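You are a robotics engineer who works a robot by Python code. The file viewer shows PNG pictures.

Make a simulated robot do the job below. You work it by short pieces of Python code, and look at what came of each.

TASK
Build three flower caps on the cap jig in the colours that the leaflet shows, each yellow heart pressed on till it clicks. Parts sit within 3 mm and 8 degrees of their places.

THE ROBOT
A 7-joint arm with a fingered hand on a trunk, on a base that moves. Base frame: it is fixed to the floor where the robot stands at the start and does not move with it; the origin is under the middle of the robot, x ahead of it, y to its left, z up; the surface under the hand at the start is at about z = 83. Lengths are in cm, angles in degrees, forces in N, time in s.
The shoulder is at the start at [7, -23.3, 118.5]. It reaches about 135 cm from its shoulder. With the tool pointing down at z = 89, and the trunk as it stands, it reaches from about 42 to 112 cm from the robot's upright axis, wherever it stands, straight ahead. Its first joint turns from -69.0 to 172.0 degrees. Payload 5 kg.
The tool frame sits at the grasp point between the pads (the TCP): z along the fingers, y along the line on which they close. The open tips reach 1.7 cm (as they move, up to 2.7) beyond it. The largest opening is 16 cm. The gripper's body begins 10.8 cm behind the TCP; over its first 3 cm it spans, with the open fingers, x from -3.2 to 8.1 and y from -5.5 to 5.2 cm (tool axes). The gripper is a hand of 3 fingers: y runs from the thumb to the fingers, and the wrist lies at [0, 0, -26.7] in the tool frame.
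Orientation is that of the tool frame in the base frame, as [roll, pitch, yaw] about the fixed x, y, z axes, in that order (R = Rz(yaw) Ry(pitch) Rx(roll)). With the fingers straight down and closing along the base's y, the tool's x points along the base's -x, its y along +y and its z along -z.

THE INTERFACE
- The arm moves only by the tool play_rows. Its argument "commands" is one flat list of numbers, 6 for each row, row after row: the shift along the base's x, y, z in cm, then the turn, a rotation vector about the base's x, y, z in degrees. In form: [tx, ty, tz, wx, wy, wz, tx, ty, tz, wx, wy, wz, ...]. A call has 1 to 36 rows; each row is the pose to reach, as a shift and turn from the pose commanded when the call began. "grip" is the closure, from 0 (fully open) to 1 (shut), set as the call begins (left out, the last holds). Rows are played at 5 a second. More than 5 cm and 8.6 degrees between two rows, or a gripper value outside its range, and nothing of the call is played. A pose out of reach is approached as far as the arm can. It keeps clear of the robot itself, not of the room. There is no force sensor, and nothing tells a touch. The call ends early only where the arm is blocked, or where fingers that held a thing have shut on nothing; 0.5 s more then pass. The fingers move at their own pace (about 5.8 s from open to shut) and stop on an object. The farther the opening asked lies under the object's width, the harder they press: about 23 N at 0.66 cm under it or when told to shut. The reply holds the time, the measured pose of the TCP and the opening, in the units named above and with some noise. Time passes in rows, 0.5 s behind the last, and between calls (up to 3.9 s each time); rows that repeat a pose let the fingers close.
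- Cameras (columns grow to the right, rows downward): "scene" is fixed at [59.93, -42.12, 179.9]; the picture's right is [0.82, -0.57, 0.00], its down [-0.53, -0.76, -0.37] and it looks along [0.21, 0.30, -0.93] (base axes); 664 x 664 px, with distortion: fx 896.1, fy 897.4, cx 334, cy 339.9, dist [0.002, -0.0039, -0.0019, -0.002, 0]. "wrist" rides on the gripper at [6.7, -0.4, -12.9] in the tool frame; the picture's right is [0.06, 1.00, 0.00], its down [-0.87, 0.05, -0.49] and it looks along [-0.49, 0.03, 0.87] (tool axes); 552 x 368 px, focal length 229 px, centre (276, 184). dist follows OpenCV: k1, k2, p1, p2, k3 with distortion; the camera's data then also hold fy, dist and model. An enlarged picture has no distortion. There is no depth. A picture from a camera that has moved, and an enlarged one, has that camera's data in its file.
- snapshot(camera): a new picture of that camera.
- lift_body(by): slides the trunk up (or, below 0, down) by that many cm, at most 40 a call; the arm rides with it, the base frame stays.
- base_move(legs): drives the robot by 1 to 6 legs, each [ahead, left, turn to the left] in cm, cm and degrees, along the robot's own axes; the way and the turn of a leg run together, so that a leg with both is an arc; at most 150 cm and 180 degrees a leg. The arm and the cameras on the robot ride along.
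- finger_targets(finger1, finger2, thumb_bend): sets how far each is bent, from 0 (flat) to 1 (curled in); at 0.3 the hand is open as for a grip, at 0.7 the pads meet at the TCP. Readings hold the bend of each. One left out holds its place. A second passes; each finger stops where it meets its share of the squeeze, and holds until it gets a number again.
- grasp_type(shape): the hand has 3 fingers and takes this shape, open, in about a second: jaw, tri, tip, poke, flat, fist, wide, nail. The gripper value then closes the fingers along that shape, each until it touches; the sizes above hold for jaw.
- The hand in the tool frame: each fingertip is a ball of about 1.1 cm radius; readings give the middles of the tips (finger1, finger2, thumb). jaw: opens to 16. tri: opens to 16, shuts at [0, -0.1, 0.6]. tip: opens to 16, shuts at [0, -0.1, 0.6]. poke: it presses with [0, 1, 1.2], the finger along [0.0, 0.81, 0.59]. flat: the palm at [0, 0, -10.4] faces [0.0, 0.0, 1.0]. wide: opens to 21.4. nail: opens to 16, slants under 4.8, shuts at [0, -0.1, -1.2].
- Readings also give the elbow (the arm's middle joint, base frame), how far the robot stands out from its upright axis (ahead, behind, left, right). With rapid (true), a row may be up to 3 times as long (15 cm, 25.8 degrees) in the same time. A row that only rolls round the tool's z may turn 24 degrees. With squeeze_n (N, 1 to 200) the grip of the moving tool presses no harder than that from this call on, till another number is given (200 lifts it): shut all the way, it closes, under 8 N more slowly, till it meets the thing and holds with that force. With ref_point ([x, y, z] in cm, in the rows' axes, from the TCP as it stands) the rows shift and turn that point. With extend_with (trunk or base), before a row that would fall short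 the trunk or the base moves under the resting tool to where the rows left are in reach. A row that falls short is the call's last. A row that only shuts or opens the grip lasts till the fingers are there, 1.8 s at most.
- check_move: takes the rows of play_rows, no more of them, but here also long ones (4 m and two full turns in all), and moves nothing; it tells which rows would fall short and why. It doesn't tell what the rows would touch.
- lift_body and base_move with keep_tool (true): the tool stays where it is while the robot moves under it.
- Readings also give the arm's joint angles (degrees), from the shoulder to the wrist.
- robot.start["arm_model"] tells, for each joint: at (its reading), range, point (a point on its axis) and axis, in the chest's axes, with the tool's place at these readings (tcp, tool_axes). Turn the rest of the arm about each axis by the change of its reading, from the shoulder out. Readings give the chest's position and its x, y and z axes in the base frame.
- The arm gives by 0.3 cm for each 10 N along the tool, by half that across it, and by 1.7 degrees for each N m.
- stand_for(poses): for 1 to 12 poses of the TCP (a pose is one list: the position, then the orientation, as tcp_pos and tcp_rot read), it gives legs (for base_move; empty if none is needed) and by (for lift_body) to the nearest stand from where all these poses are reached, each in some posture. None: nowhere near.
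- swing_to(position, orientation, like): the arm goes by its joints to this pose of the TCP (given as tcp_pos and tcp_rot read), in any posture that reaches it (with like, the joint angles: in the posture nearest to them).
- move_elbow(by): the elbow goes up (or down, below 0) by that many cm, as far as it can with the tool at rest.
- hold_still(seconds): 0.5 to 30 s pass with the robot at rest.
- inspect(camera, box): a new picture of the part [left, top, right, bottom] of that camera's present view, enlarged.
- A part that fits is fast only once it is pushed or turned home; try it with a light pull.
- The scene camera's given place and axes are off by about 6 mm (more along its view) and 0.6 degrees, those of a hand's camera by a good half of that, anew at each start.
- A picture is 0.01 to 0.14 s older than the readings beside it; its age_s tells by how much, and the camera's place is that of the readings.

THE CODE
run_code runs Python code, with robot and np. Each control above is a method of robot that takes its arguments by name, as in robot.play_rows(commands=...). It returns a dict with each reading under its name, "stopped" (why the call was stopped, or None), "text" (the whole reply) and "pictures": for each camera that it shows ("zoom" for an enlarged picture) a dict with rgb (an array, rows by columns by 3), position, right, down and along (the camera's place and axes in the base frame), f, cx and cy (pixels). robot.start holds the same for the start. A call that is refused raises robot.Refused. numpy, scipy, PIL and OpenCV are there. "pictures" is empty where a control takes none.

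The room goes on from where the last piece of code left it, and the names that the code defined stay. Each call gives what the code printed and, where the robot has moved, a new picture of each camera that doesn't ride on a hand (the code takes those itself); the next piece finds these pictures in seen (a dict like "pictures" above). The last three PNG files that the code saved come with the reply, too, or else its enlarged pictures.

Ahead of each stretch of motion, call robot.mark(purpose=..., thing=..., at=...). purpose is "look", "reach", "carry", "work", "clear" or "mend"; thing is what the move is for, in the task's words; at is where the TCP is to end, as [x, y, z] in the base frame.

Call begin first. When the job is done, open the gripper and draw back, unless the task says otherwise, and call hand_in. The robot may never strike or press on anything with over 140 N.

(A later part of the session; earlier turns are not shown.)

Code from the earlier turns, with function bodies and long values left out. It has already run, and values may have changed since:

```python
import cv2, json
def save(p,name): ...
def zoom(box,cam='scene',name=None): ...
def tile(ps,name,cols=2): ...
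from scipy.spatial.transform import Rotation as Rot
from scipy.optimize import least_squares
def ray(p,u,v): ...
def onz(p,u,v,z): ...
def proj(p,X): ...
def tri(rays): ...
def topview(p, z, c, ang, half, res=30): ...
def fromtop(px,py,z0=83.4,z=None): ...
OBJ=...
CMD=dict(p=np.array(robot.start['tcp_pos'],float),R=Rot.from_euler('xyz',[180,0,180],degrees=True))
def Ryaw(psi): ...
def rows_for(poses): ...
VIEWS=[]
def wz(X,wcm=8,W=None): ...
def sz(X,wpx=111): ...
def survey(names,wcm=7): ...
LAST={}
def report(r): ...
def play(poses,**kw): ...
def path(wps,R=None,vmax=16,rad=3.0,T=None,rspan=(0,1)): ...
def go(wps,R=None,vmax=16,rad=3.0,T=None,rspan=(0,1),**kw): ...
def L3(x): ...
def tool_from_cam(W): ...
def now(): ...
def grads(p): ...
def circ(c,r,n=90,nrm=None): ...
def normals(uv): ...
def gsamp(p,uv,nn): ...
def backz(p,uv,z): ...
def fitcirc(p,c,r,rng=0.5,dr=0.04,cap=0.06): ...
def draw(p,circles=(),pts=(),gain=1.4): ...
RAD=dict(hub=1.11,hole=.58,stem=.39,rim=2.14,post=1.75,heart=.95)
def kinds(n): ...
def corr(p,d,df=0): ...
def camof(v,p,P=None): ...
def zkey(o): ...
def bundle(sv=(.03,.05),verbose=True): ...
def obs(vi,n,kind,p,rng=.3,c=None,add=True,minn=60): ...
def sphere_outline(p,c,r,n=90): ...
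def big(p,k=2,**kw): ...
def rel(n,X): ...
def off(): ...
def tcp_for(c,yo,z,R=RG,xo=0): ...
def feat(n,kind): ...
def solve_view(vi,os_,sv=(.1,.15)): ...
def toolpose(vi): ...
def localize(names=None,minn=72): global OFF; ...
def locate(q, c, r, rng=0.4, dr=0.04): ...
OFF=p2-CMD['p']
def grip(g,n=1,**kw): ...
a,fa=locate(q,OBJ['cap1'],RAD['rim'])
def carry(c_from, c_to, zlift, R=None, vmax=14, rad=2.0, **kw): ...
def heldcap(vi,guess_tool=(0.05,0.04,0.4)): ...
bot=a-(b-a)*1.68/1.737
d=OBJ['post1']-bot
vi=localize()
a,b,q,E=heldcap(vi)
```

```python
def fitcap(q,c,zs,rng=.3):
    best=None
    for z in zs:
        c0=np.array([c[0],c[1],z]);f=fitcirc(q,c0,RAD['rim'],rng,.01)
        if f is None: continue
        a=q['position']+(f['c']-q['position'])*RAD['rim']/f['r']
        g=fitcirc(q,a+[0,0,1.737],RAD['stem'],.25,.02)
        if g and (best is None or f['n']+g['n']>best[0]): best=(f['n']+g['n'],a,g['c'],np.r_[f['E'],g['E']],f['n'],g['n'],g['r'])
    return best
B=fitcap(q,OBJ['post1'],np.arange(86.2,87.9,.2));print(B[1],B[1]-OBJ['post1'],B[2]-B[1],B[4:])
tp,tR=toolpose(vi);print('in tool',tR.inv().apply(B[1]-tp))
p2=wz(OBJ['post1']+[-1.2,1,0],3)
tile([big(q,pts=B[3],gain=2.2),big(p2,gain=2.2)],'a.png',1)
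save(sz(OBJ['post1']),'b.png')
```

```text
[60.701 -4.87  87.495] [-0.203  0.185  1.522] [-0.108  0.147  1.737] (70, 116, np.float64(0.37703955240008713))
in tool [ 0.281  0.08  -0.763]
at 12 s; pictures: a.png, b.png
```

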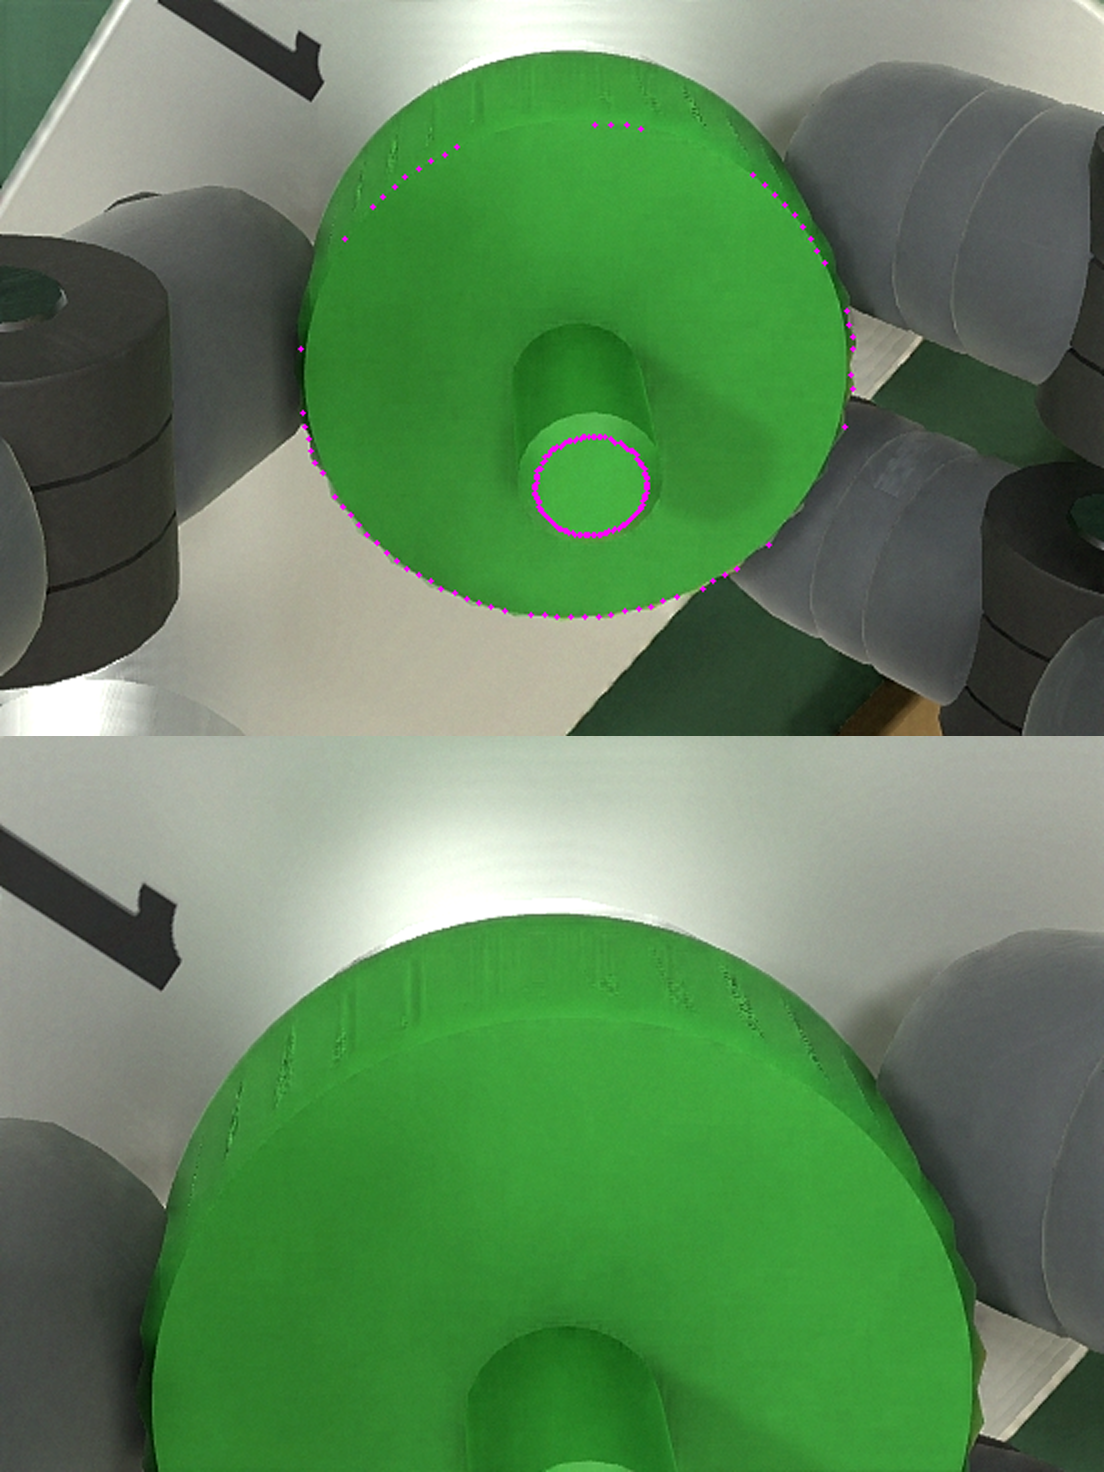

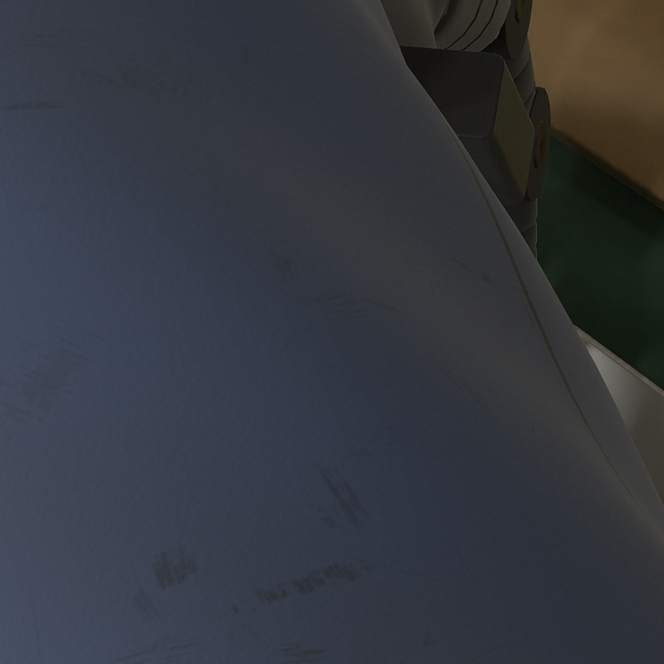

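```python
def edgepts(q,C,w):
    uv=proj(q,C);nn=normals(uv);o=np.arange(-w,w+.01,.2)
    G=gsamp(q,uv[:,None]+o[None,:,None]*nn[:,None],nn[:,None]);k=G.argmax(1)
    ok=(k>0)&(k<len(o)-1)&(G.max(1)>0.008)
    return (uv+o[k][:,None]*nn)[ok]
def fitpose(q,c,n,model,ws=(6,4,3,2),tilt_sd=.3):
    # model: list of (height over c along axis, radius)
    x=np.r_[c,n[0]/n[2],n[1]/n[2]];grads(q);sc=q['f']/np.linalg.norm(np.array(c)-q['position'])
    def ax(x): v=np.array([x[3],x[4],1]);return v/np.linalg.norm(v)
    for w in ws:
        Es=[edgepts(q,circ(x[:3]+h*ax(x),r,120,ax(x)),w) for h,r in model]
        def res(x):
            out=[];nv=ax(x)
            for (h,r),E in zip(model,Es):
                d=q['along']+np.outer((E[:,0]-q['cx'])/q['f'],q['right'])+np.outer((E[:,1]-q['cy'])/q['f'],q['down'])
                cc=x[:3]+h*nv;X=q['position']+d*(((cc-q['position'])@nv)/(d@nv))[:,None]
                out.append((np.linalg.norm(X-cc,axis=1)-r)*sc)
            return np.concatenate(out+[x[3:]/tilt_sd])
        s=least_squares(res,x,loss='cauchy',f_scale=.6);x=s.x
    E=np.concatenate(Es);inl=np.abs(s.fun[:-2])<1.2
    return x[:3],ax(x),E[inl]
CAPM=[(0,RAD['rim']),(1.737,RAD['stem']),(1.62,.5),(0,.5)]
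c,n,E=fitpose(q,B[1],B[2]-B[1],CAPM)
print(c-OBJ['post1'],n,np.degrees(np.arccos(n[2])),len(E),'bottom',c-1.68*n-OBJ['post1'])
tile([big(q,circles=[circ(c-1.68*n,2.16,90,n),circ(OBJ['post1'],1.87)],pts=E,gain=2.2)],'a.png',1)
for v,nm in [(2,'post1'),(1,'post1')]:
    qq=camof(v,VIEWS[v]['z'][nm])
    for dz in (.15,.2,.25):
        f=fitcirc(qq,OBJ[nm]-[0,0,dz],1.87,.08,.02);print(v,dz,f['c']-OBJ[nm],f['r'],f['n'])
```

```text
[-0.11   0.138  1.26 ] [-0.037  0.064  0.997] 4.241606339366089 415 bottom [-0.048  0.031 -0.415]
2 0.15 [ 0.01   0.028 -0.15 ] 1.869568925511484 117
2 0.2 [-0.004 -0.005 -0.2  ] 1.8767440602407135 117
2 0.25 [-0.018 -0.039 -0.25 ] 1.8842993653056395 117
1 0.15 [ 0.013  0.024 -0.15 ] 1.8681259303641673 118
1 0.2 [ 0.002  0.002 -0.2  ] 1.872903811641263 118
1 0.25 [-0.007 -0.019 -0.25 ] 1.8779851593867445 118
at 12 s; pictures: a.png
```

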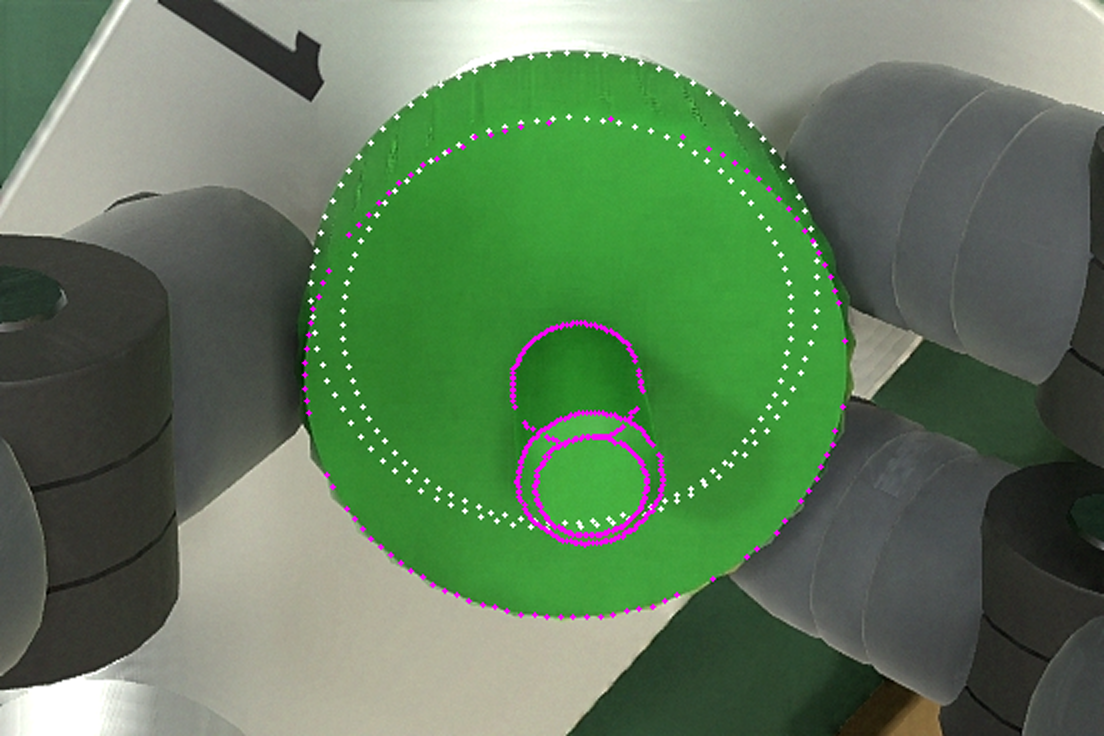

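```python
robot.mark(purpose='clear',thing='green cap 1',at=L3(CMD['p']+OFF))
r=grip(0.706)
vi=localize()
q=camof(vi,wz(OBJ['post1']+[0,0,.7],6))
B=fitcap(q,OBJ['post1'],np.arange(86.0,87.6,.2));
c,n,E=fitpose(q,B[1],B[2]-B[1],CAPM)
print(c-OBJ['post1'],n,np.degrees(np.arccos(n[2])),len(E),'bottom',c-1.68*n-OBJ['post1'])
tile([big(q,circles=[circ(c-1.68*n,2.16,90,n)],pts=E,gain=2.2)],'a.png',1)
```

```text
t 13.0 stopped None tcp [60.74, -5.12, 86.76] err [-0.325  0.25   0.364] roterr [ 0.077 -0.064  0.1  ] 
 open 4.66 bend [0.58, 0.58, 0.58] tips [[1.54, 3.42, 0.55], [-1.51, 3.37, 0.52], [0.02, -3.5, 0.42]] 
 q [114.5, 25.5, -114.7, 123.3, -66.9, 10.9, 134.7] elbow [55.12, -44.29, 138.46] chest [0.45, -0.29, 118.4]
view 7 d [ 0.18   0.094 -0.054  0.024  0.022 -0.006] [('white', 'hub', 0.4), ('h2', 'heart', 0.4), ('h3', 'heart', 0.6), ('cap2', 'stem', 0.4), ('cap2', 'rim', 0.5), ('cap3', 'stem', 0.4), ('cap3', 'rim', 0.6), ('post2', 'post', 0.4)]
 tool [60.832 -5.08  86.755] OFF [-0.232  0.29   0.359] rot [-0.01  -0.117  0.022]
[-0.341  0.209  0.119] [-0.071  0.026  0.997] 4.348206933524574 222 bottom [-0.221  0.165 -1.556]
at 13 s; pictures: scene, a.png
```

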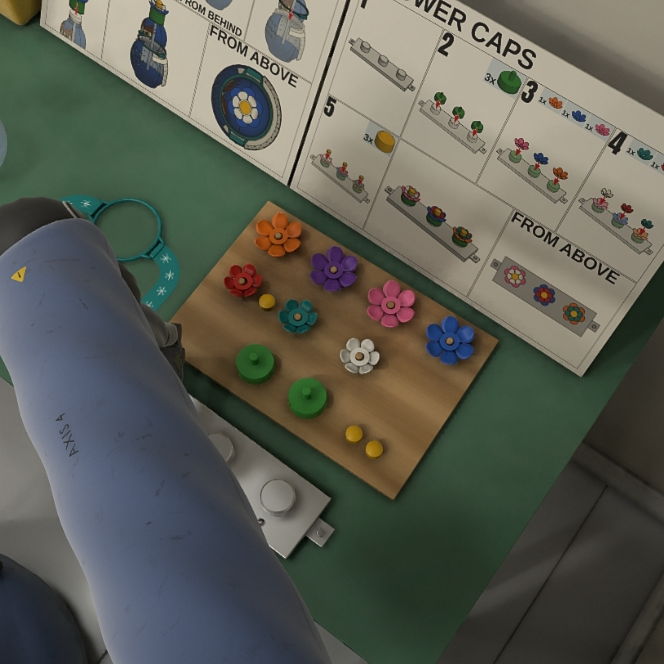

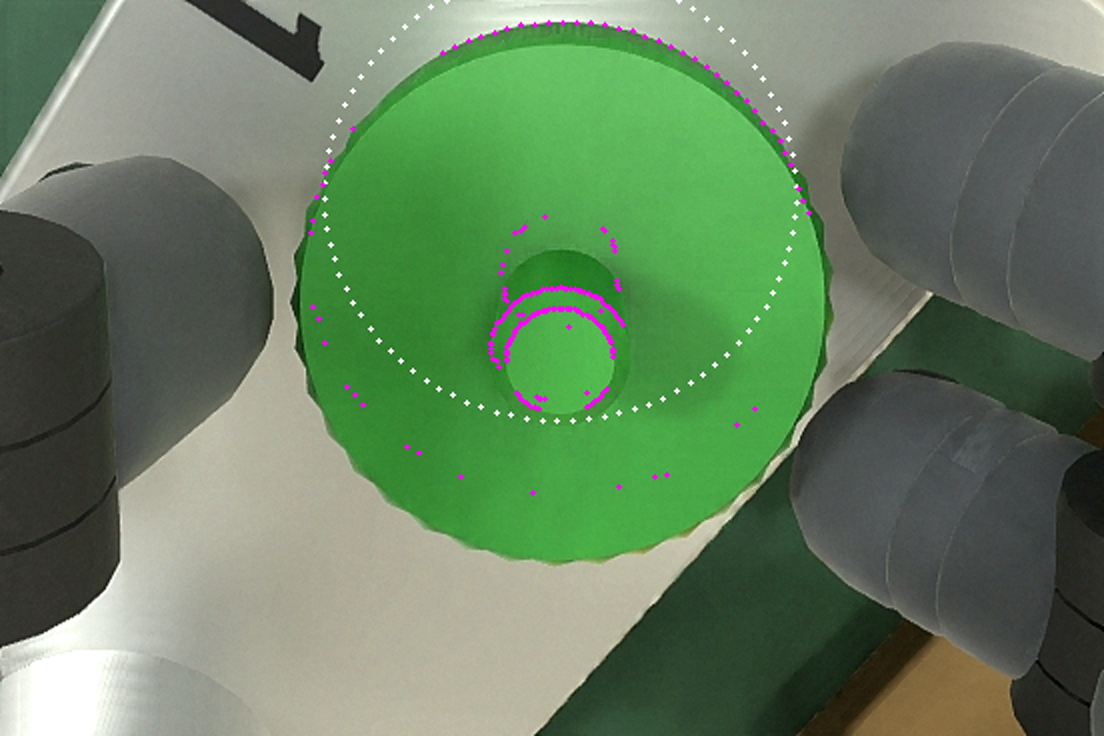

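```python
def initpose(q,pts_rim,stem_c,c0):
    def res(x):
        nv=np.array([x[3],x[4],1]);nv/=np.linalg.norm(nv);out=[]
        for u,v in pts_rim:
            o,d=ray(q,u,v);X=o+d*((x[:3]-o)@nv)/(d@nv);out.append((np.linalg.norm(X-x[:3])-RAD['rim'])*60)
        return np.r_[out,proj(q,x[:3]+1.737*nv)-stem_c]
    x=least_squares(res,np.r_[c0,0,0]).x;return x[:3],np.array([x[3],x[4],1])
c,n=initpose(q,np.array([(565,43),(303,300),(825,300),(560,560),(380,490),(745,115)])/2,np.array([560,361])/2,OBJ['post1']+[0,0,1])
c,n,E=fitpose(q,c,n,CAPM)
print(c-OBJ['post1'],n,np.degrees(np.arccos(n[2])),len(E),'bottom',c-1.68*n-OBJ['post1'])
e=-n[:2]/np.linalg.norm(n[:2]);e3=np.r_[e*n[2],np.linalg.norm(n[:2])]
for rr in (1.9,1.95,2.0):
  for s in (1,-1):
    X=c-1.68*n+s*rr*e3-OBJ['post1'];print(rr,s,'radial',X[:2]@e,'z',X[2])
tile([big(q,circles=[circ(c-1.68*n,2.16,90,n)],pts=E,gain=2.2)],'a.png',1)
```

```text
[-0.365  0.219  0.922] [-0.224  0.129  0.966] 14.99864857049066 391 bottom [ 0.012  0.002 -0.701]
1.9 1 radial 1.8442388639627834 z -0.20894672794989333
1.9 -1 radial -1.8263024729172301 z -1.1923725229416107
1.95 1 radial 1.8925354605006763 z -0.19600691485790378
1.95 -1 radial -1.8745990694551233 z -1.2053123360336002
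2.0 1 radial 1.9408320570385764 z -0.18306710176591423
2.0 -1 radial -1.9228956659930232 z -1.2182521491255898
at 13 s; pictures: a.png
```

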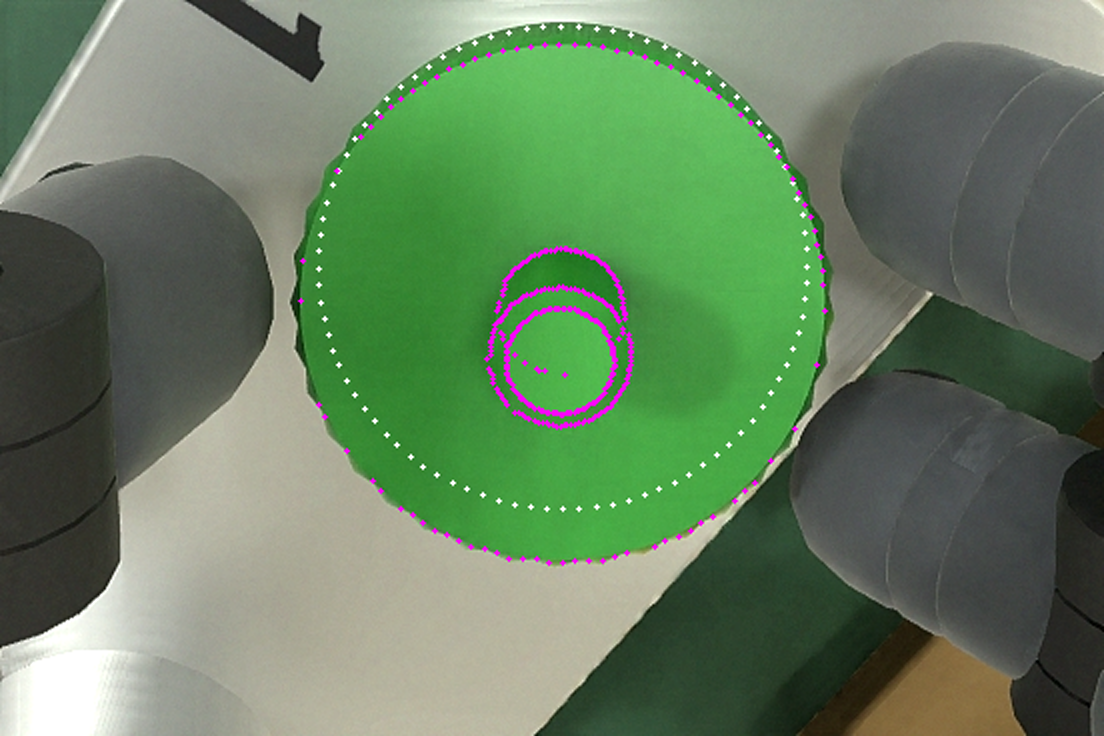

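```python
LOG=[]
_loc=localize
def localize(*a,**k):
    vi=_loc(*a,**k);LOG.append(dict(vi=vi,off=OFF.copy(),cmd=CMD['p'].copy(),q=LAST['joint angles'],t=LAST['clock']));return vi
tp,tR=toolpose(vi)
ax=c+n*((tp[2]-.55-c[2])/n[2]);d=ax-(tp+tR.apply([.04,.06,0]));d[2]=0;print(d)
robot.mark(purpose='mend',thing='green cap 1',at=L3(OBJ['post1']+[0,0,.3]))
r=play([(CMD['p']+d*.7,CMD['R'])]+[(CMD['p']+d,CMD['R'])]*3,grip=1,squeeze_n=14)
vi=localize()
def capstate(vi,c,n,post,ws=(10,6,4,3,2)):
    q=camof(vi,wz(c,6))
    c,n,E=fitpose(q,c,n,CAPM,ws);tp,tR=toolpose(vi)
    print('top',c-OBJ[post],'axis',n,round(np.degrees(np.arccos(n[2])),2),len(E),'bottom',c-1.68*n-OBJ[post],'in tool',tR.inv().apply(c-tp),tR.inv().apply(n))
    tile([big(q,circles=[circ(c-1.68*n,2.16,90,n)],pts=E,gain=2.0)],'a.png',1)
    return c,n
c,n=capstate(vi,c,n,'post1')
```

```text
[-0.141  0.08   0.   ]
t 14.3 stopped None tcp [60.73, -5.19, 86.91] err [-0.193  0.1    0.514] roterr [ 0.077 -0.064  0.1  ] 
 open 3.54 bend [0.61, 0.62, 0.61] tips [[1.51, 2.92, 0.66], [-1.49, 2.7, 0.58], [0.1, -2.87, 0.45]] 
 q [114.6, 25.5, -114.6, 123.4, -67.0, 11.0, 134.8] elbow [55.17, -44.36, 138.61] chest [0.45, -0.3, 118.4]
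view 8 d [-0.002 -0.025  0.029  0.036 -0.067  0.022] [('white', 'hub', 0.3), ('h2', 'heart', 0.4), ('h3', 'heart', 1.0), ('cap2', 'stem', 0.4), ('cap2', 'rim', 0.5), ('cap3', 'stem', 0.4), ('cap3', 'rim', 0.6), ('post2', 'post', 0.4)]
 tool [60.755 -5.082 86.836] OFF [-0.168  0.208  0.439] rot [-0.017 -0.123  0.013]
top [-0.306  0.238  0.931] axis [-0.234  0.158  0.959] 16.43 266 bottom [ 0.088 -0.028 -0.68 ] in tool [ 0.29   0.105 -0.069] [ 0.28  -0.026 -0.96 ]
at 14 s; pictures: scene, a.png
```

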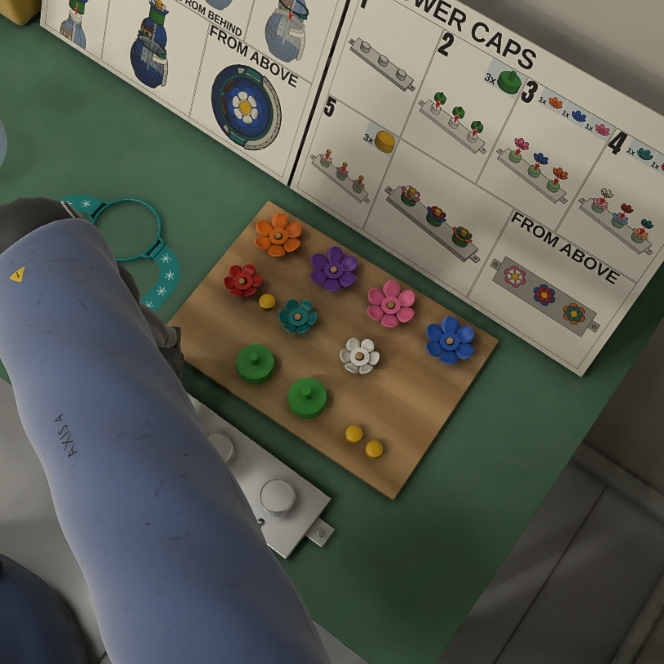

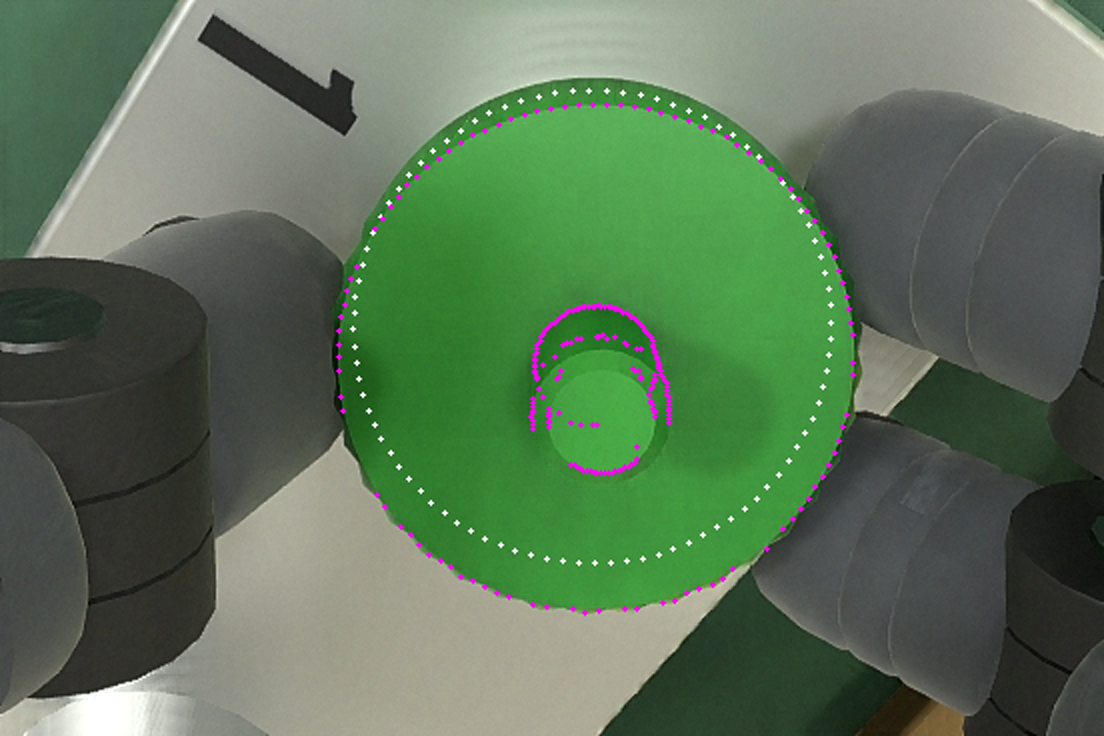

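```python
rng_=np.random.default_rng(0)
def fitpose_ms(q,c,n,model,sp=.15,sn=.08,N=4000,keep=6,szz=None):
    grads(q);n=np.array(n,float)/n[2];mu=np.r_[c,n[:2]];sd=np.array([sp,sp,szz or sp,sn,sn])
    t=np.linspace(0,2*np.pi,40,endpoint=False)
    def score(Xs):
        nv=np.c_[Xs[:,3:],np.ones(len(Xs))];nv/=np.linalg.norm(nv,axis=1)[:,None]
        e1=np.array([1.,0,0])-nv*nv[:,:1];e1/=np.linalg.norm(e1,axis=1)[:,None];e2=np.cross(nv,e1);S=0
        for h,r in model:
            C=(Xs[:,:3]+h*nv)[:,None]+r*(np.cos(t)[None,:,None]*e1[:,None]+np.sin(t)[None,:,None]*e2[:,None])
            uv=proj(q,C);nn=normals(uv.mean(0))
            S=S+np.minimum(gsamp(q,uv,nn[None]),.04).mean(1)
        return S
    Xs=mu+sd*rng_.normal(size=(N*4,5));Xs[0]=mu;S=score(Xs);k=np.argsort(-S)[:100];Xs,S=Xs[k],S[k]
    for s in (.05,.04,.03,.02,.02,.01,.01):
        Y=Xs[:,None]+s*np.array([1,1,2,.5,.5])*rng_.normal(size=(len(Xs),40,5));Y[:,0]=Xs
        SY=score(Y.reshape(-1,5)).reshape(len(Xs),40);j=SY.argmax(1);Xs=Y[np.arange(len(Xs)),j];S=SY.max(1)
    best=None
    for x in Xs[np.argsort(-S)[:keep]]:
        r=fitpose(q,x[:3],np.r_[x[3:],1],model,(3,2,2))
        if best is None or len(r[2])>len(best[2]): best=r
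    return best
def capstate(vi,c,n,post,name='a.png',**kw):
    q=camof(vi,wz(c,6))
    c,n,E=fitpose_ms(q,c,n,CAPM,**kw);tp,tR=toolpose(vi)
    print('top',c-OBJ[post],'axis',n,round(np.degrees(np.arccos(n[2])),2),len(E),'bottom',c-1.68*n-OBJ[post],'in tool',tR.inv().apply(c-tp),tR.inv().apply(n))
    tile([draw(q,circles=[circ(c-1.68*n,2.16,90,n)],pts=E,gain=2.0),VIEWS[vi]['W']],name)
    return c,n
c,n=capstate(vi,c,n,'post1')
```

```text
top [-0.331  0.248  1.005] axis [-0.191  0.136  0.972] 13.55 405 bottom [-0.01   0.019 -0.629] in tool [ 0.316  0.096 -0.142] [ 0.232 -0.015 -0.973]
at 14 s; pictures: a.png
```

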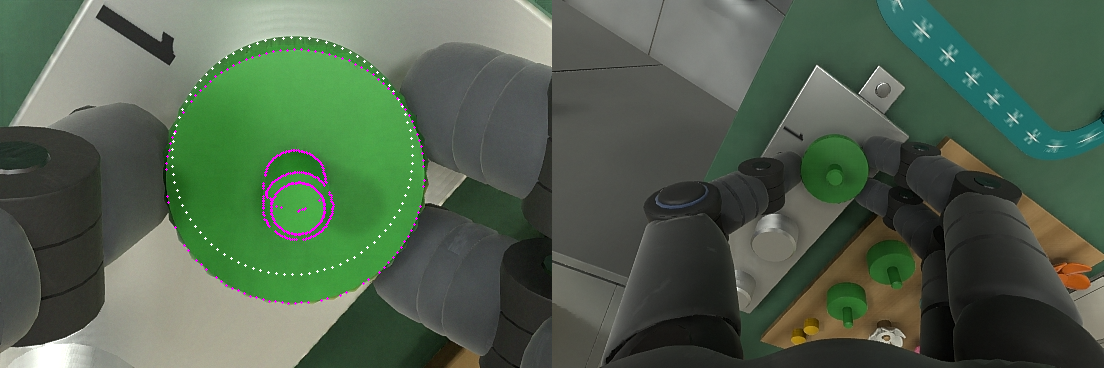

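```python
def align_rot(n,to=(0,0,1)):
    v=np.cross(n,to);s=np.linalg.norm(v)
    return Rot.from_rotvec(v/s*np.arcsin(s)) if s>1e-9 else Rot.identity()
def move_about(pt,dR,shift,T=1.0,**kw):
    N=max(2,int(round(T*5)));t=np.arange(1,N+1)/N;f=3*t*t-2*t**3;tp=CMD['p']+OFF;P=[]
    for k in f:
        Rk=Rot.from_rotvec(dR.as_rotvec()*k);P.append((pt+Rk.apply(tp-pt)+np.array(shift)*k-OFF,Rk*CMD['R']))
    return play(P,**kw)
bot=c-1.68*n
r=move_about(bot,align_rot(n),OBJ['post1']+[0,0,-.02]-bot,1.4)
vi=localize()
c,n=capstate(vi,OBJ['post1']+[0,0,1.66],[0,0,1],'post1')
```

```text
t 15.9 stopped None tcp [61.06, -5.46, 87.15] err [-0.16   0.053  0.167] roterr [-0.235 -0.09   0.145] 
 open 3.54 bend [0.61, 0.62, 0.61] tips [[1.58, 2.77, 0.57], [-1.49, 2.7, 0.58], [0.03, -2.97, 0.42]] 
 q [112.3, 30.4, -114.1, 117.9, -63.2, 22.4, 126.8] elbow [54.03, -48.98, 135.96] chest [0.53, -0.44, 118.39]
view 9 d [-0.029  0.027  0.097 -0.041  0.068  0.043] [('orange', 'hub', 0.2), ('cap2', 'stem', 0.4), ('cap2', 'rim', 0.3), ('post2', 'post', 0.3)]
 tool [61.161 -5.403 87.261] OFF [-0.059  0.111  0.278] rot [-0.249 -0.213  0.085]
top [ 0.123 -0.091  1.539] axis [ 0.02  -0.002  1.   ] 1.16 392 bottom [ 0.089 -0.088 -0.14 ] in tool [ 0.318  0.108 -0.186] [ 0.212 -0.007 -0.977]
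at 16 s; pictures: scene, a.png
```

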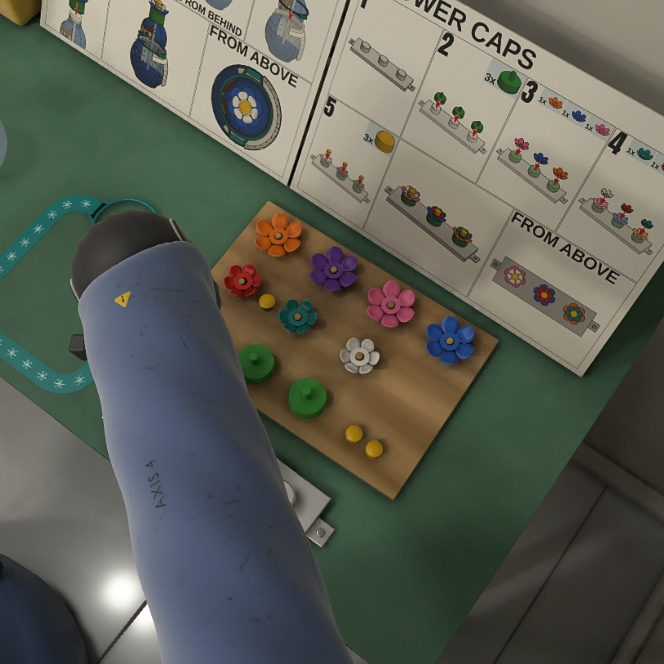

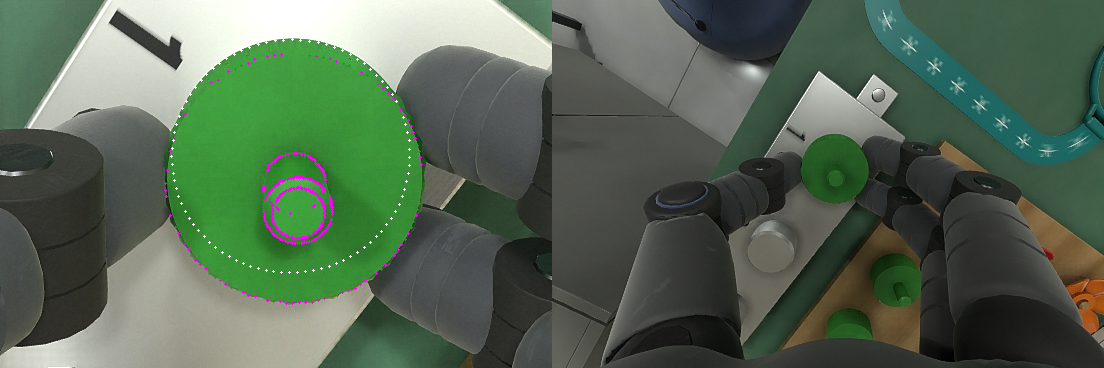

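```python
bot=c-1.68*n;d=OBJ['post1']-bot;d[2]=0
P0=CMD['p'].copy();R_=CMD['R']
r=play([(P0+d*.7,R_),(P0+d+[0,0,-.03],R_),(P0+d+[0,0,-.12],R_),(P0+d+[0,0,-.3],R_)])
vi=localize()
c,n=capstate(vi,OBJ['post1']+[0,0,1.3],[0,0,1],'post1')
```

```text
t 17.0 stopped None tcp [60.86, -5.32, 86.99] err [-0.271  0.106  0.307] roterr [-0.449 -0.042  0.091] 
 open 3.55 bend [0.61, 0.62, 0.61] tips [[1.58, 2.77, 0.57], [-1.49, 2.7, 0.58], [0.04, -2.74, 0.43]] 
 q [112.1, 30.2, -114.0, 118.0, -63.3, 22.1, 127.1] elbow [54.29, -48.59, 135.91] chest [0.5, -0.41, 118.4]
view 10 d [ 0.062 -0.026 -0.096 -0.105  0.07   0.007] [('orange', 'hub', 0.2), ('cap2', 'stem', 0.4), ('cap2', 'rim', 0.4), ('post2', 'post', 0.4)]
 tool [61.005 -5.192 87.117] OFF [-0.126  0.234  0.433] rot [-0.313 -0.273  0.093]
top [-0.057  0.162  1.399] axis [-0.024  0.042  0.999] 2.78 387 bottom [-0.017  0.091 -0.279] in tool [ 0.362  0.127 -0.18 ] [ 0.271 -0.    -0.963]
at 17 s; pictures: scene, a.png
```

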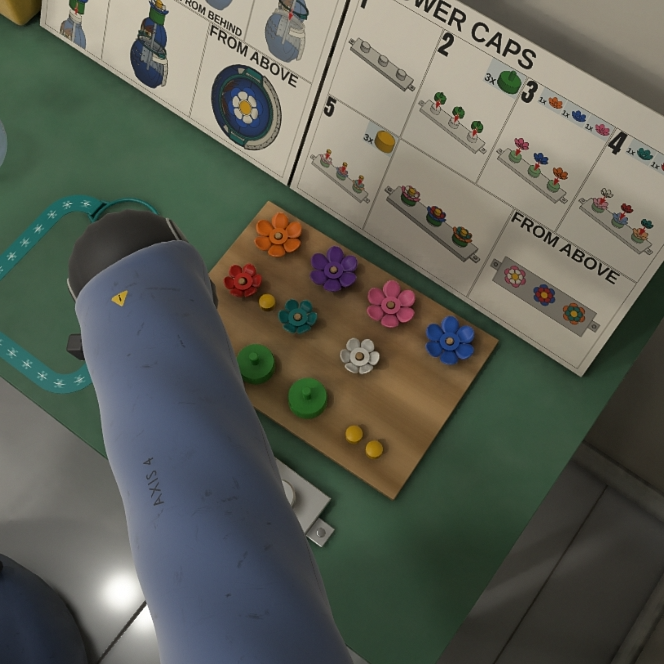

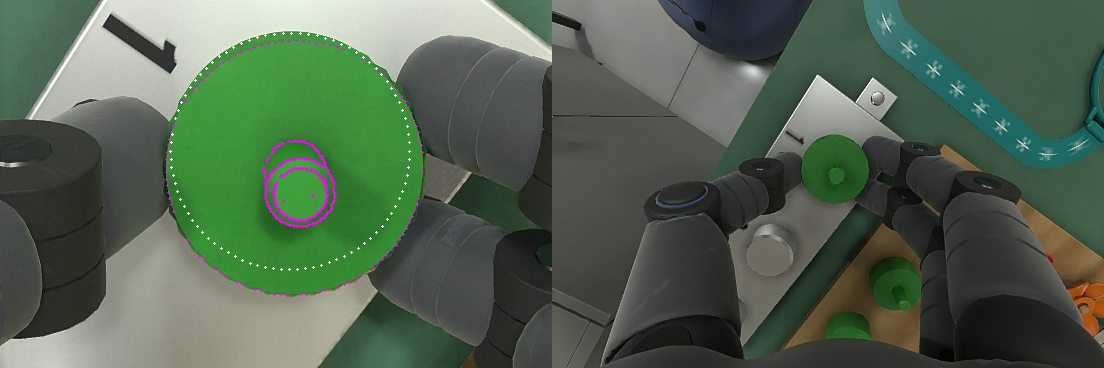

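```python
vi=localize()
c,n=capstate(vi,c,n,'post1')
for l in LOG: print(l)
print(LAST['text'])
print([VIEWS[i]['W']['age_s'] for i in range(len(VIEWS))])
```

```text
view 11 d [ 0.065 -0.03  -0.094 -0.118  0.064  0.007] [('orange', 'hub', 0.2), ('cap2', 'stem', 0.4), ('cap2', 'rim', 0.4), ('post2', 'post', 0.3)]
 tool [61.006 -5.191 87.114] OFF [-0.125  0.234  0.431] rot [-0.325 -0.28   0.092]
top [-0.057  0.16   1.404] axis [-0.025  0.045  0.999] 2.97 390 bottom [-0.015  0.083 -0.274] in tool [ 0.363  0.124 -0.187] [ 0.273  0.002 -0.962]
{'vi': 8, 'off': array([-0.168,  0.208,  0.439]), 'cmd': array([60.923, -5.29 , 86.396]), 'q': [114.6, 25.5, -114.6, 123.4, -67.0, 11.0, 134.8], 't': 14.3}
{'vi': 9, 'off': array([-0.059,  0.111,  0.278]), 'cmd': array([61.22 , -5.513, 86.983]), 'q': [112.3, 30.4, -114.1, 117.9, -63.2, 22.4, 126.8], 't': 15.9}
{'vi': 10, 'off': array([-0.126,  0.234,  0.433]), 'cmd': array([61.131, -5.426, 86.683]), 'q': [112.1, 30.2, -114.0, 118.0, -63.3, 22.1, 127.1], 't': 17.0}
{'vi': 11, 'off': array([-0.125,  0.234,  0.431]), 'cmd': array([61.131, -5.426, 86.683]), 'q': [112.1, 30.2, -114.0, 118.0, -63.3, 22.1, 127.1], 't': 17.0}
clock: 17.0
tcp_pos: [60.86, -5.32, 86.99]
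tcp_rot: [-178.7, -13.2, 140.4]
opening: 3.55
shape: jaw
bend: [0.61, 0.62, 0.61]
fingertips: [[1.58, 2.77, 0.57], [-1.49, 2.7, 0.58], [0.04, -2.74, 0.43]]
joint angles: [112.1, 30.2, -114.0, 118.0, -63.3, 22.1, 127.1]
elbow: [54.29, -48.59, 135.91]
joints allow a turn about the tool's z of: [40.0, -300.0]
trunk travel left (down, up): [-57.5, 36.5]
robot x, y, heading: [0.3, -0.26, 0.1]
stands out: [70.7, 28.0, 28.0, 58.2]
chest position: [0.5, -0.41, 118.4]
chest axes: [[1.0, 0.0, -0.0044], [0.0001, 1.0, 0.0033], [0.0044, -0.0033, 1.0]]
[0.034, 0.032, 0.025, 0.041, 0.04, 0.039, 0.038, 0.038, 0.021, 0.036, 0.036, 0.036]
at 17 s; pictures: a.png
```

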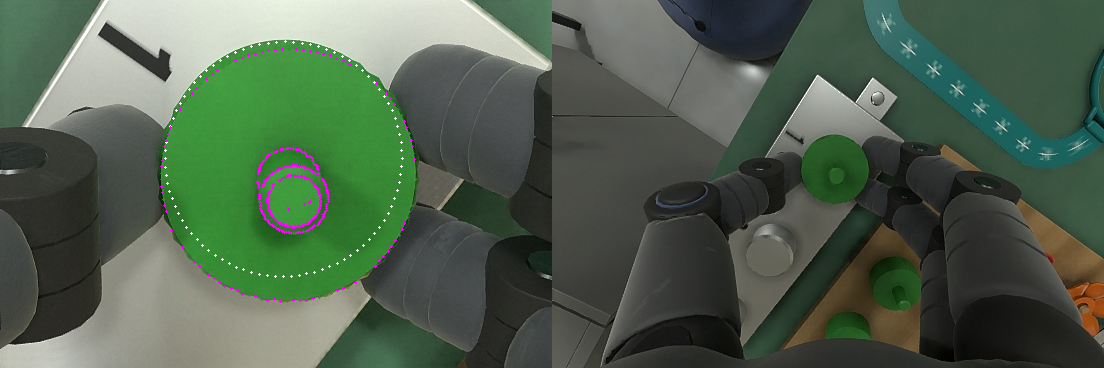

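```python
d=np.array([.02,-.085,0])
P0=CMD['p'].copy();R_=CMD['R']
r=play([(P0+d*.7,R_),(P0+d+[0,0,-.03],R_),(P0+d+[0,0,-.1],R_),(P0+d+[0,0,-.25],R_)])
vi=localize()
c,n=capstate(vi,OBJ['post1']+[0,0,1.2],n,'post1')
```

```text
t 18.3 stopped None tcp [61.03, -5.27, 86.66] err [-0.121  0.241  0.227] roterr [-0.374 -0.105  0.068] 
 open 3.54 bend [0.61, 0.62, 0.61] tips [[1.58, 2.77, 0.57], [-1.49, 2.7, 0.58], [0.02, -2.94, 0.46]] 
 q [111.8, 30.3, -114.1, 117.9, -63.2, 21.8, 126.8] elbow [54.43, -48.45, 135.32] chest [0.51, -0.4, 118.39]
view 12 d [ 0.131  0.001 -0.025 -0.054  0.016 -0.004] [('orange', 'hub', 0.3), ('cap2', 'stem', 0.4), ('cap2', 'rim', 0.4), ('post2', 'post', 0.4)]
 tool [61.11  -5.282 86.682] OFF [-0.041  0.229  0.248] rot [-0.264 -0.228  0.075]
top [0.082 0.034 0.937] axis [ 0.019 -0.002  1.   ] 1.09 387 bottom [ 0.05   0.037 -0.743] in tool [ 0.308  0.119 -0.165] [ 0.213 -0.007 -0.977]
at 18 s; pictures: scene, a.png
```

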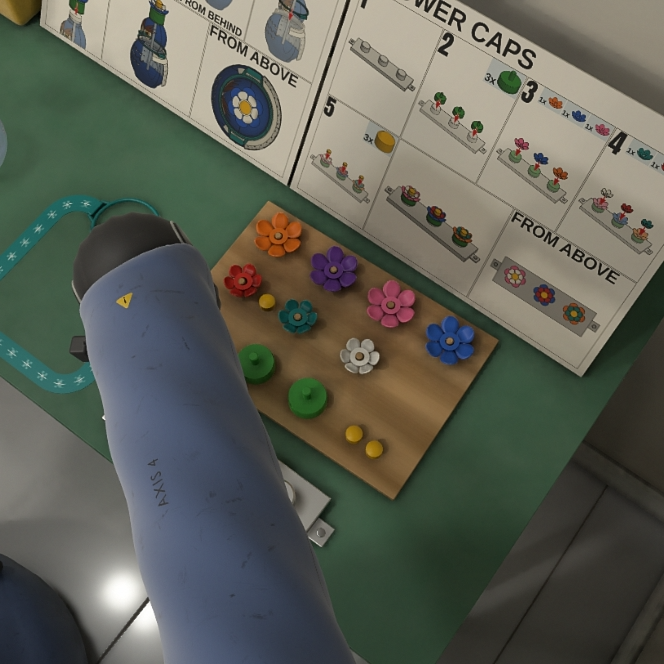

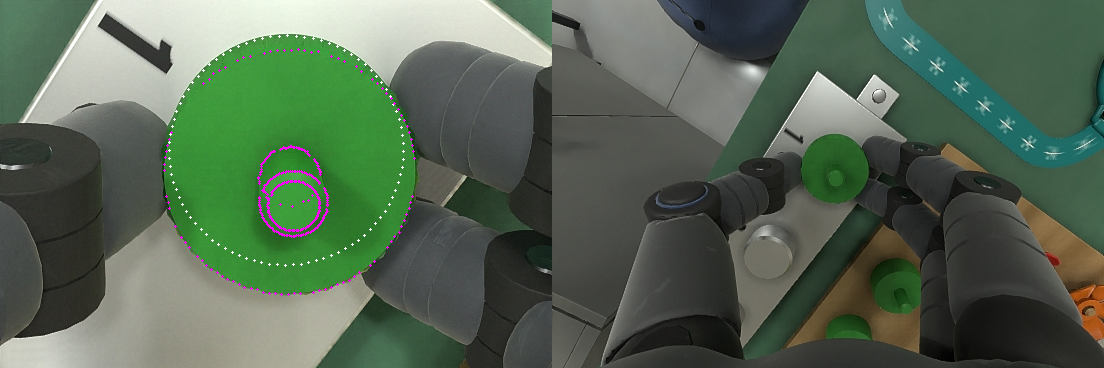

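```python
r=go([CMD['p']+[-.03,-.035,-.8]],vmax=2)
vi=localize()
c,n=capstate(vi,OBJ['post1']+[0,0,.25],[0,0,1],'post1')
```

```text
t 19.2 stopped None tcp [61.0, -5.33, 86.35] err [-0.121  0.216  0.717] roterr [ 0.331 -0.168  0.128] 
 open 3.58 bend [0.61, 0.62, 0.61] tips [[1.58, 2.77, 0.57], [-1.54, 2.67, 0.47], [0.02, -2.94, 0.46]] 
 q [111.4, 30.7, -114.1, 117.9, -62.8, 21.4, 126.6] elbow [54.46, -49.25, 135.4] chest [0.44, -0.42, 118.45]
view 13 d [ 0.13  -0.01  -0.015 -0.015 -0.003 -0.086] [('orange', 'hub', 0.3), ('cap2', 'stem', 0.4), ('cap2', 'rim', 0.4), ('post2', 'post', 0.4)]
 tool [61.126 -5.27  86.439] OFF [0.005 0.276 0.805] rot [ 0.3   -0.401  0.07 ]
top [0.055 0.033 0.728] axis [-0.002 -0.001  1.   ] 0.13 379 bottom [ 0.059  0.034 -0.952] in tool [ 0.34   0.084 -0.189] [ 0.233 -0.01  -0.972]
at 19 s; pictures: scene, a.png
```

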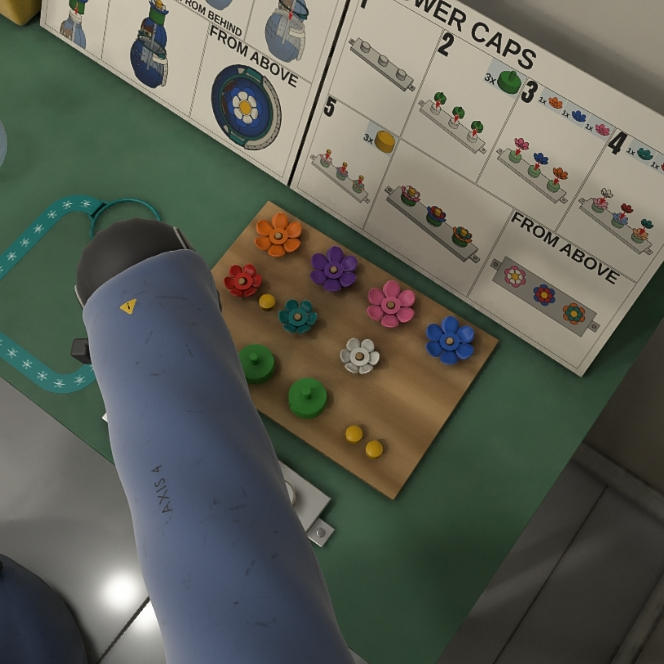

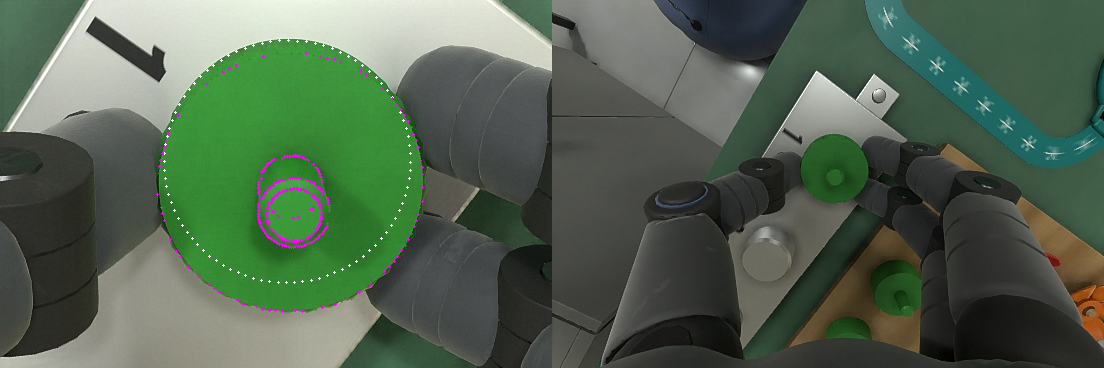

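```python
A=zoom([335,20,425,110]);Bz=zoom([490,120,580,210]);Cz=zoom([378,170,488,280])
def rect(p,src,name):
    dst=np.float32([[100,300],[1400,300],[1400,700],[100,700]])
    H=cv2.getPerspectiveTransform(np.float32(src),dst)
    return cv2.warpPerspective(draw(p,gain=1.8),H,(1500,800),flags=cv2.INTER_CUBIC)[150:780]
tile([rect(A,[(175,131),(579,441),(517,504),(117,201)],''),rect(Bz,[(133,871-664),(563,1200-664),(484,1268-664),(60,932-664)],''),rect(Cz,[(791-664,97),(1268-664,474),(1189-664,534),(720-664,165)],'')],'a.png',1)
```

```text
at 19 s; pictures: a.png
```

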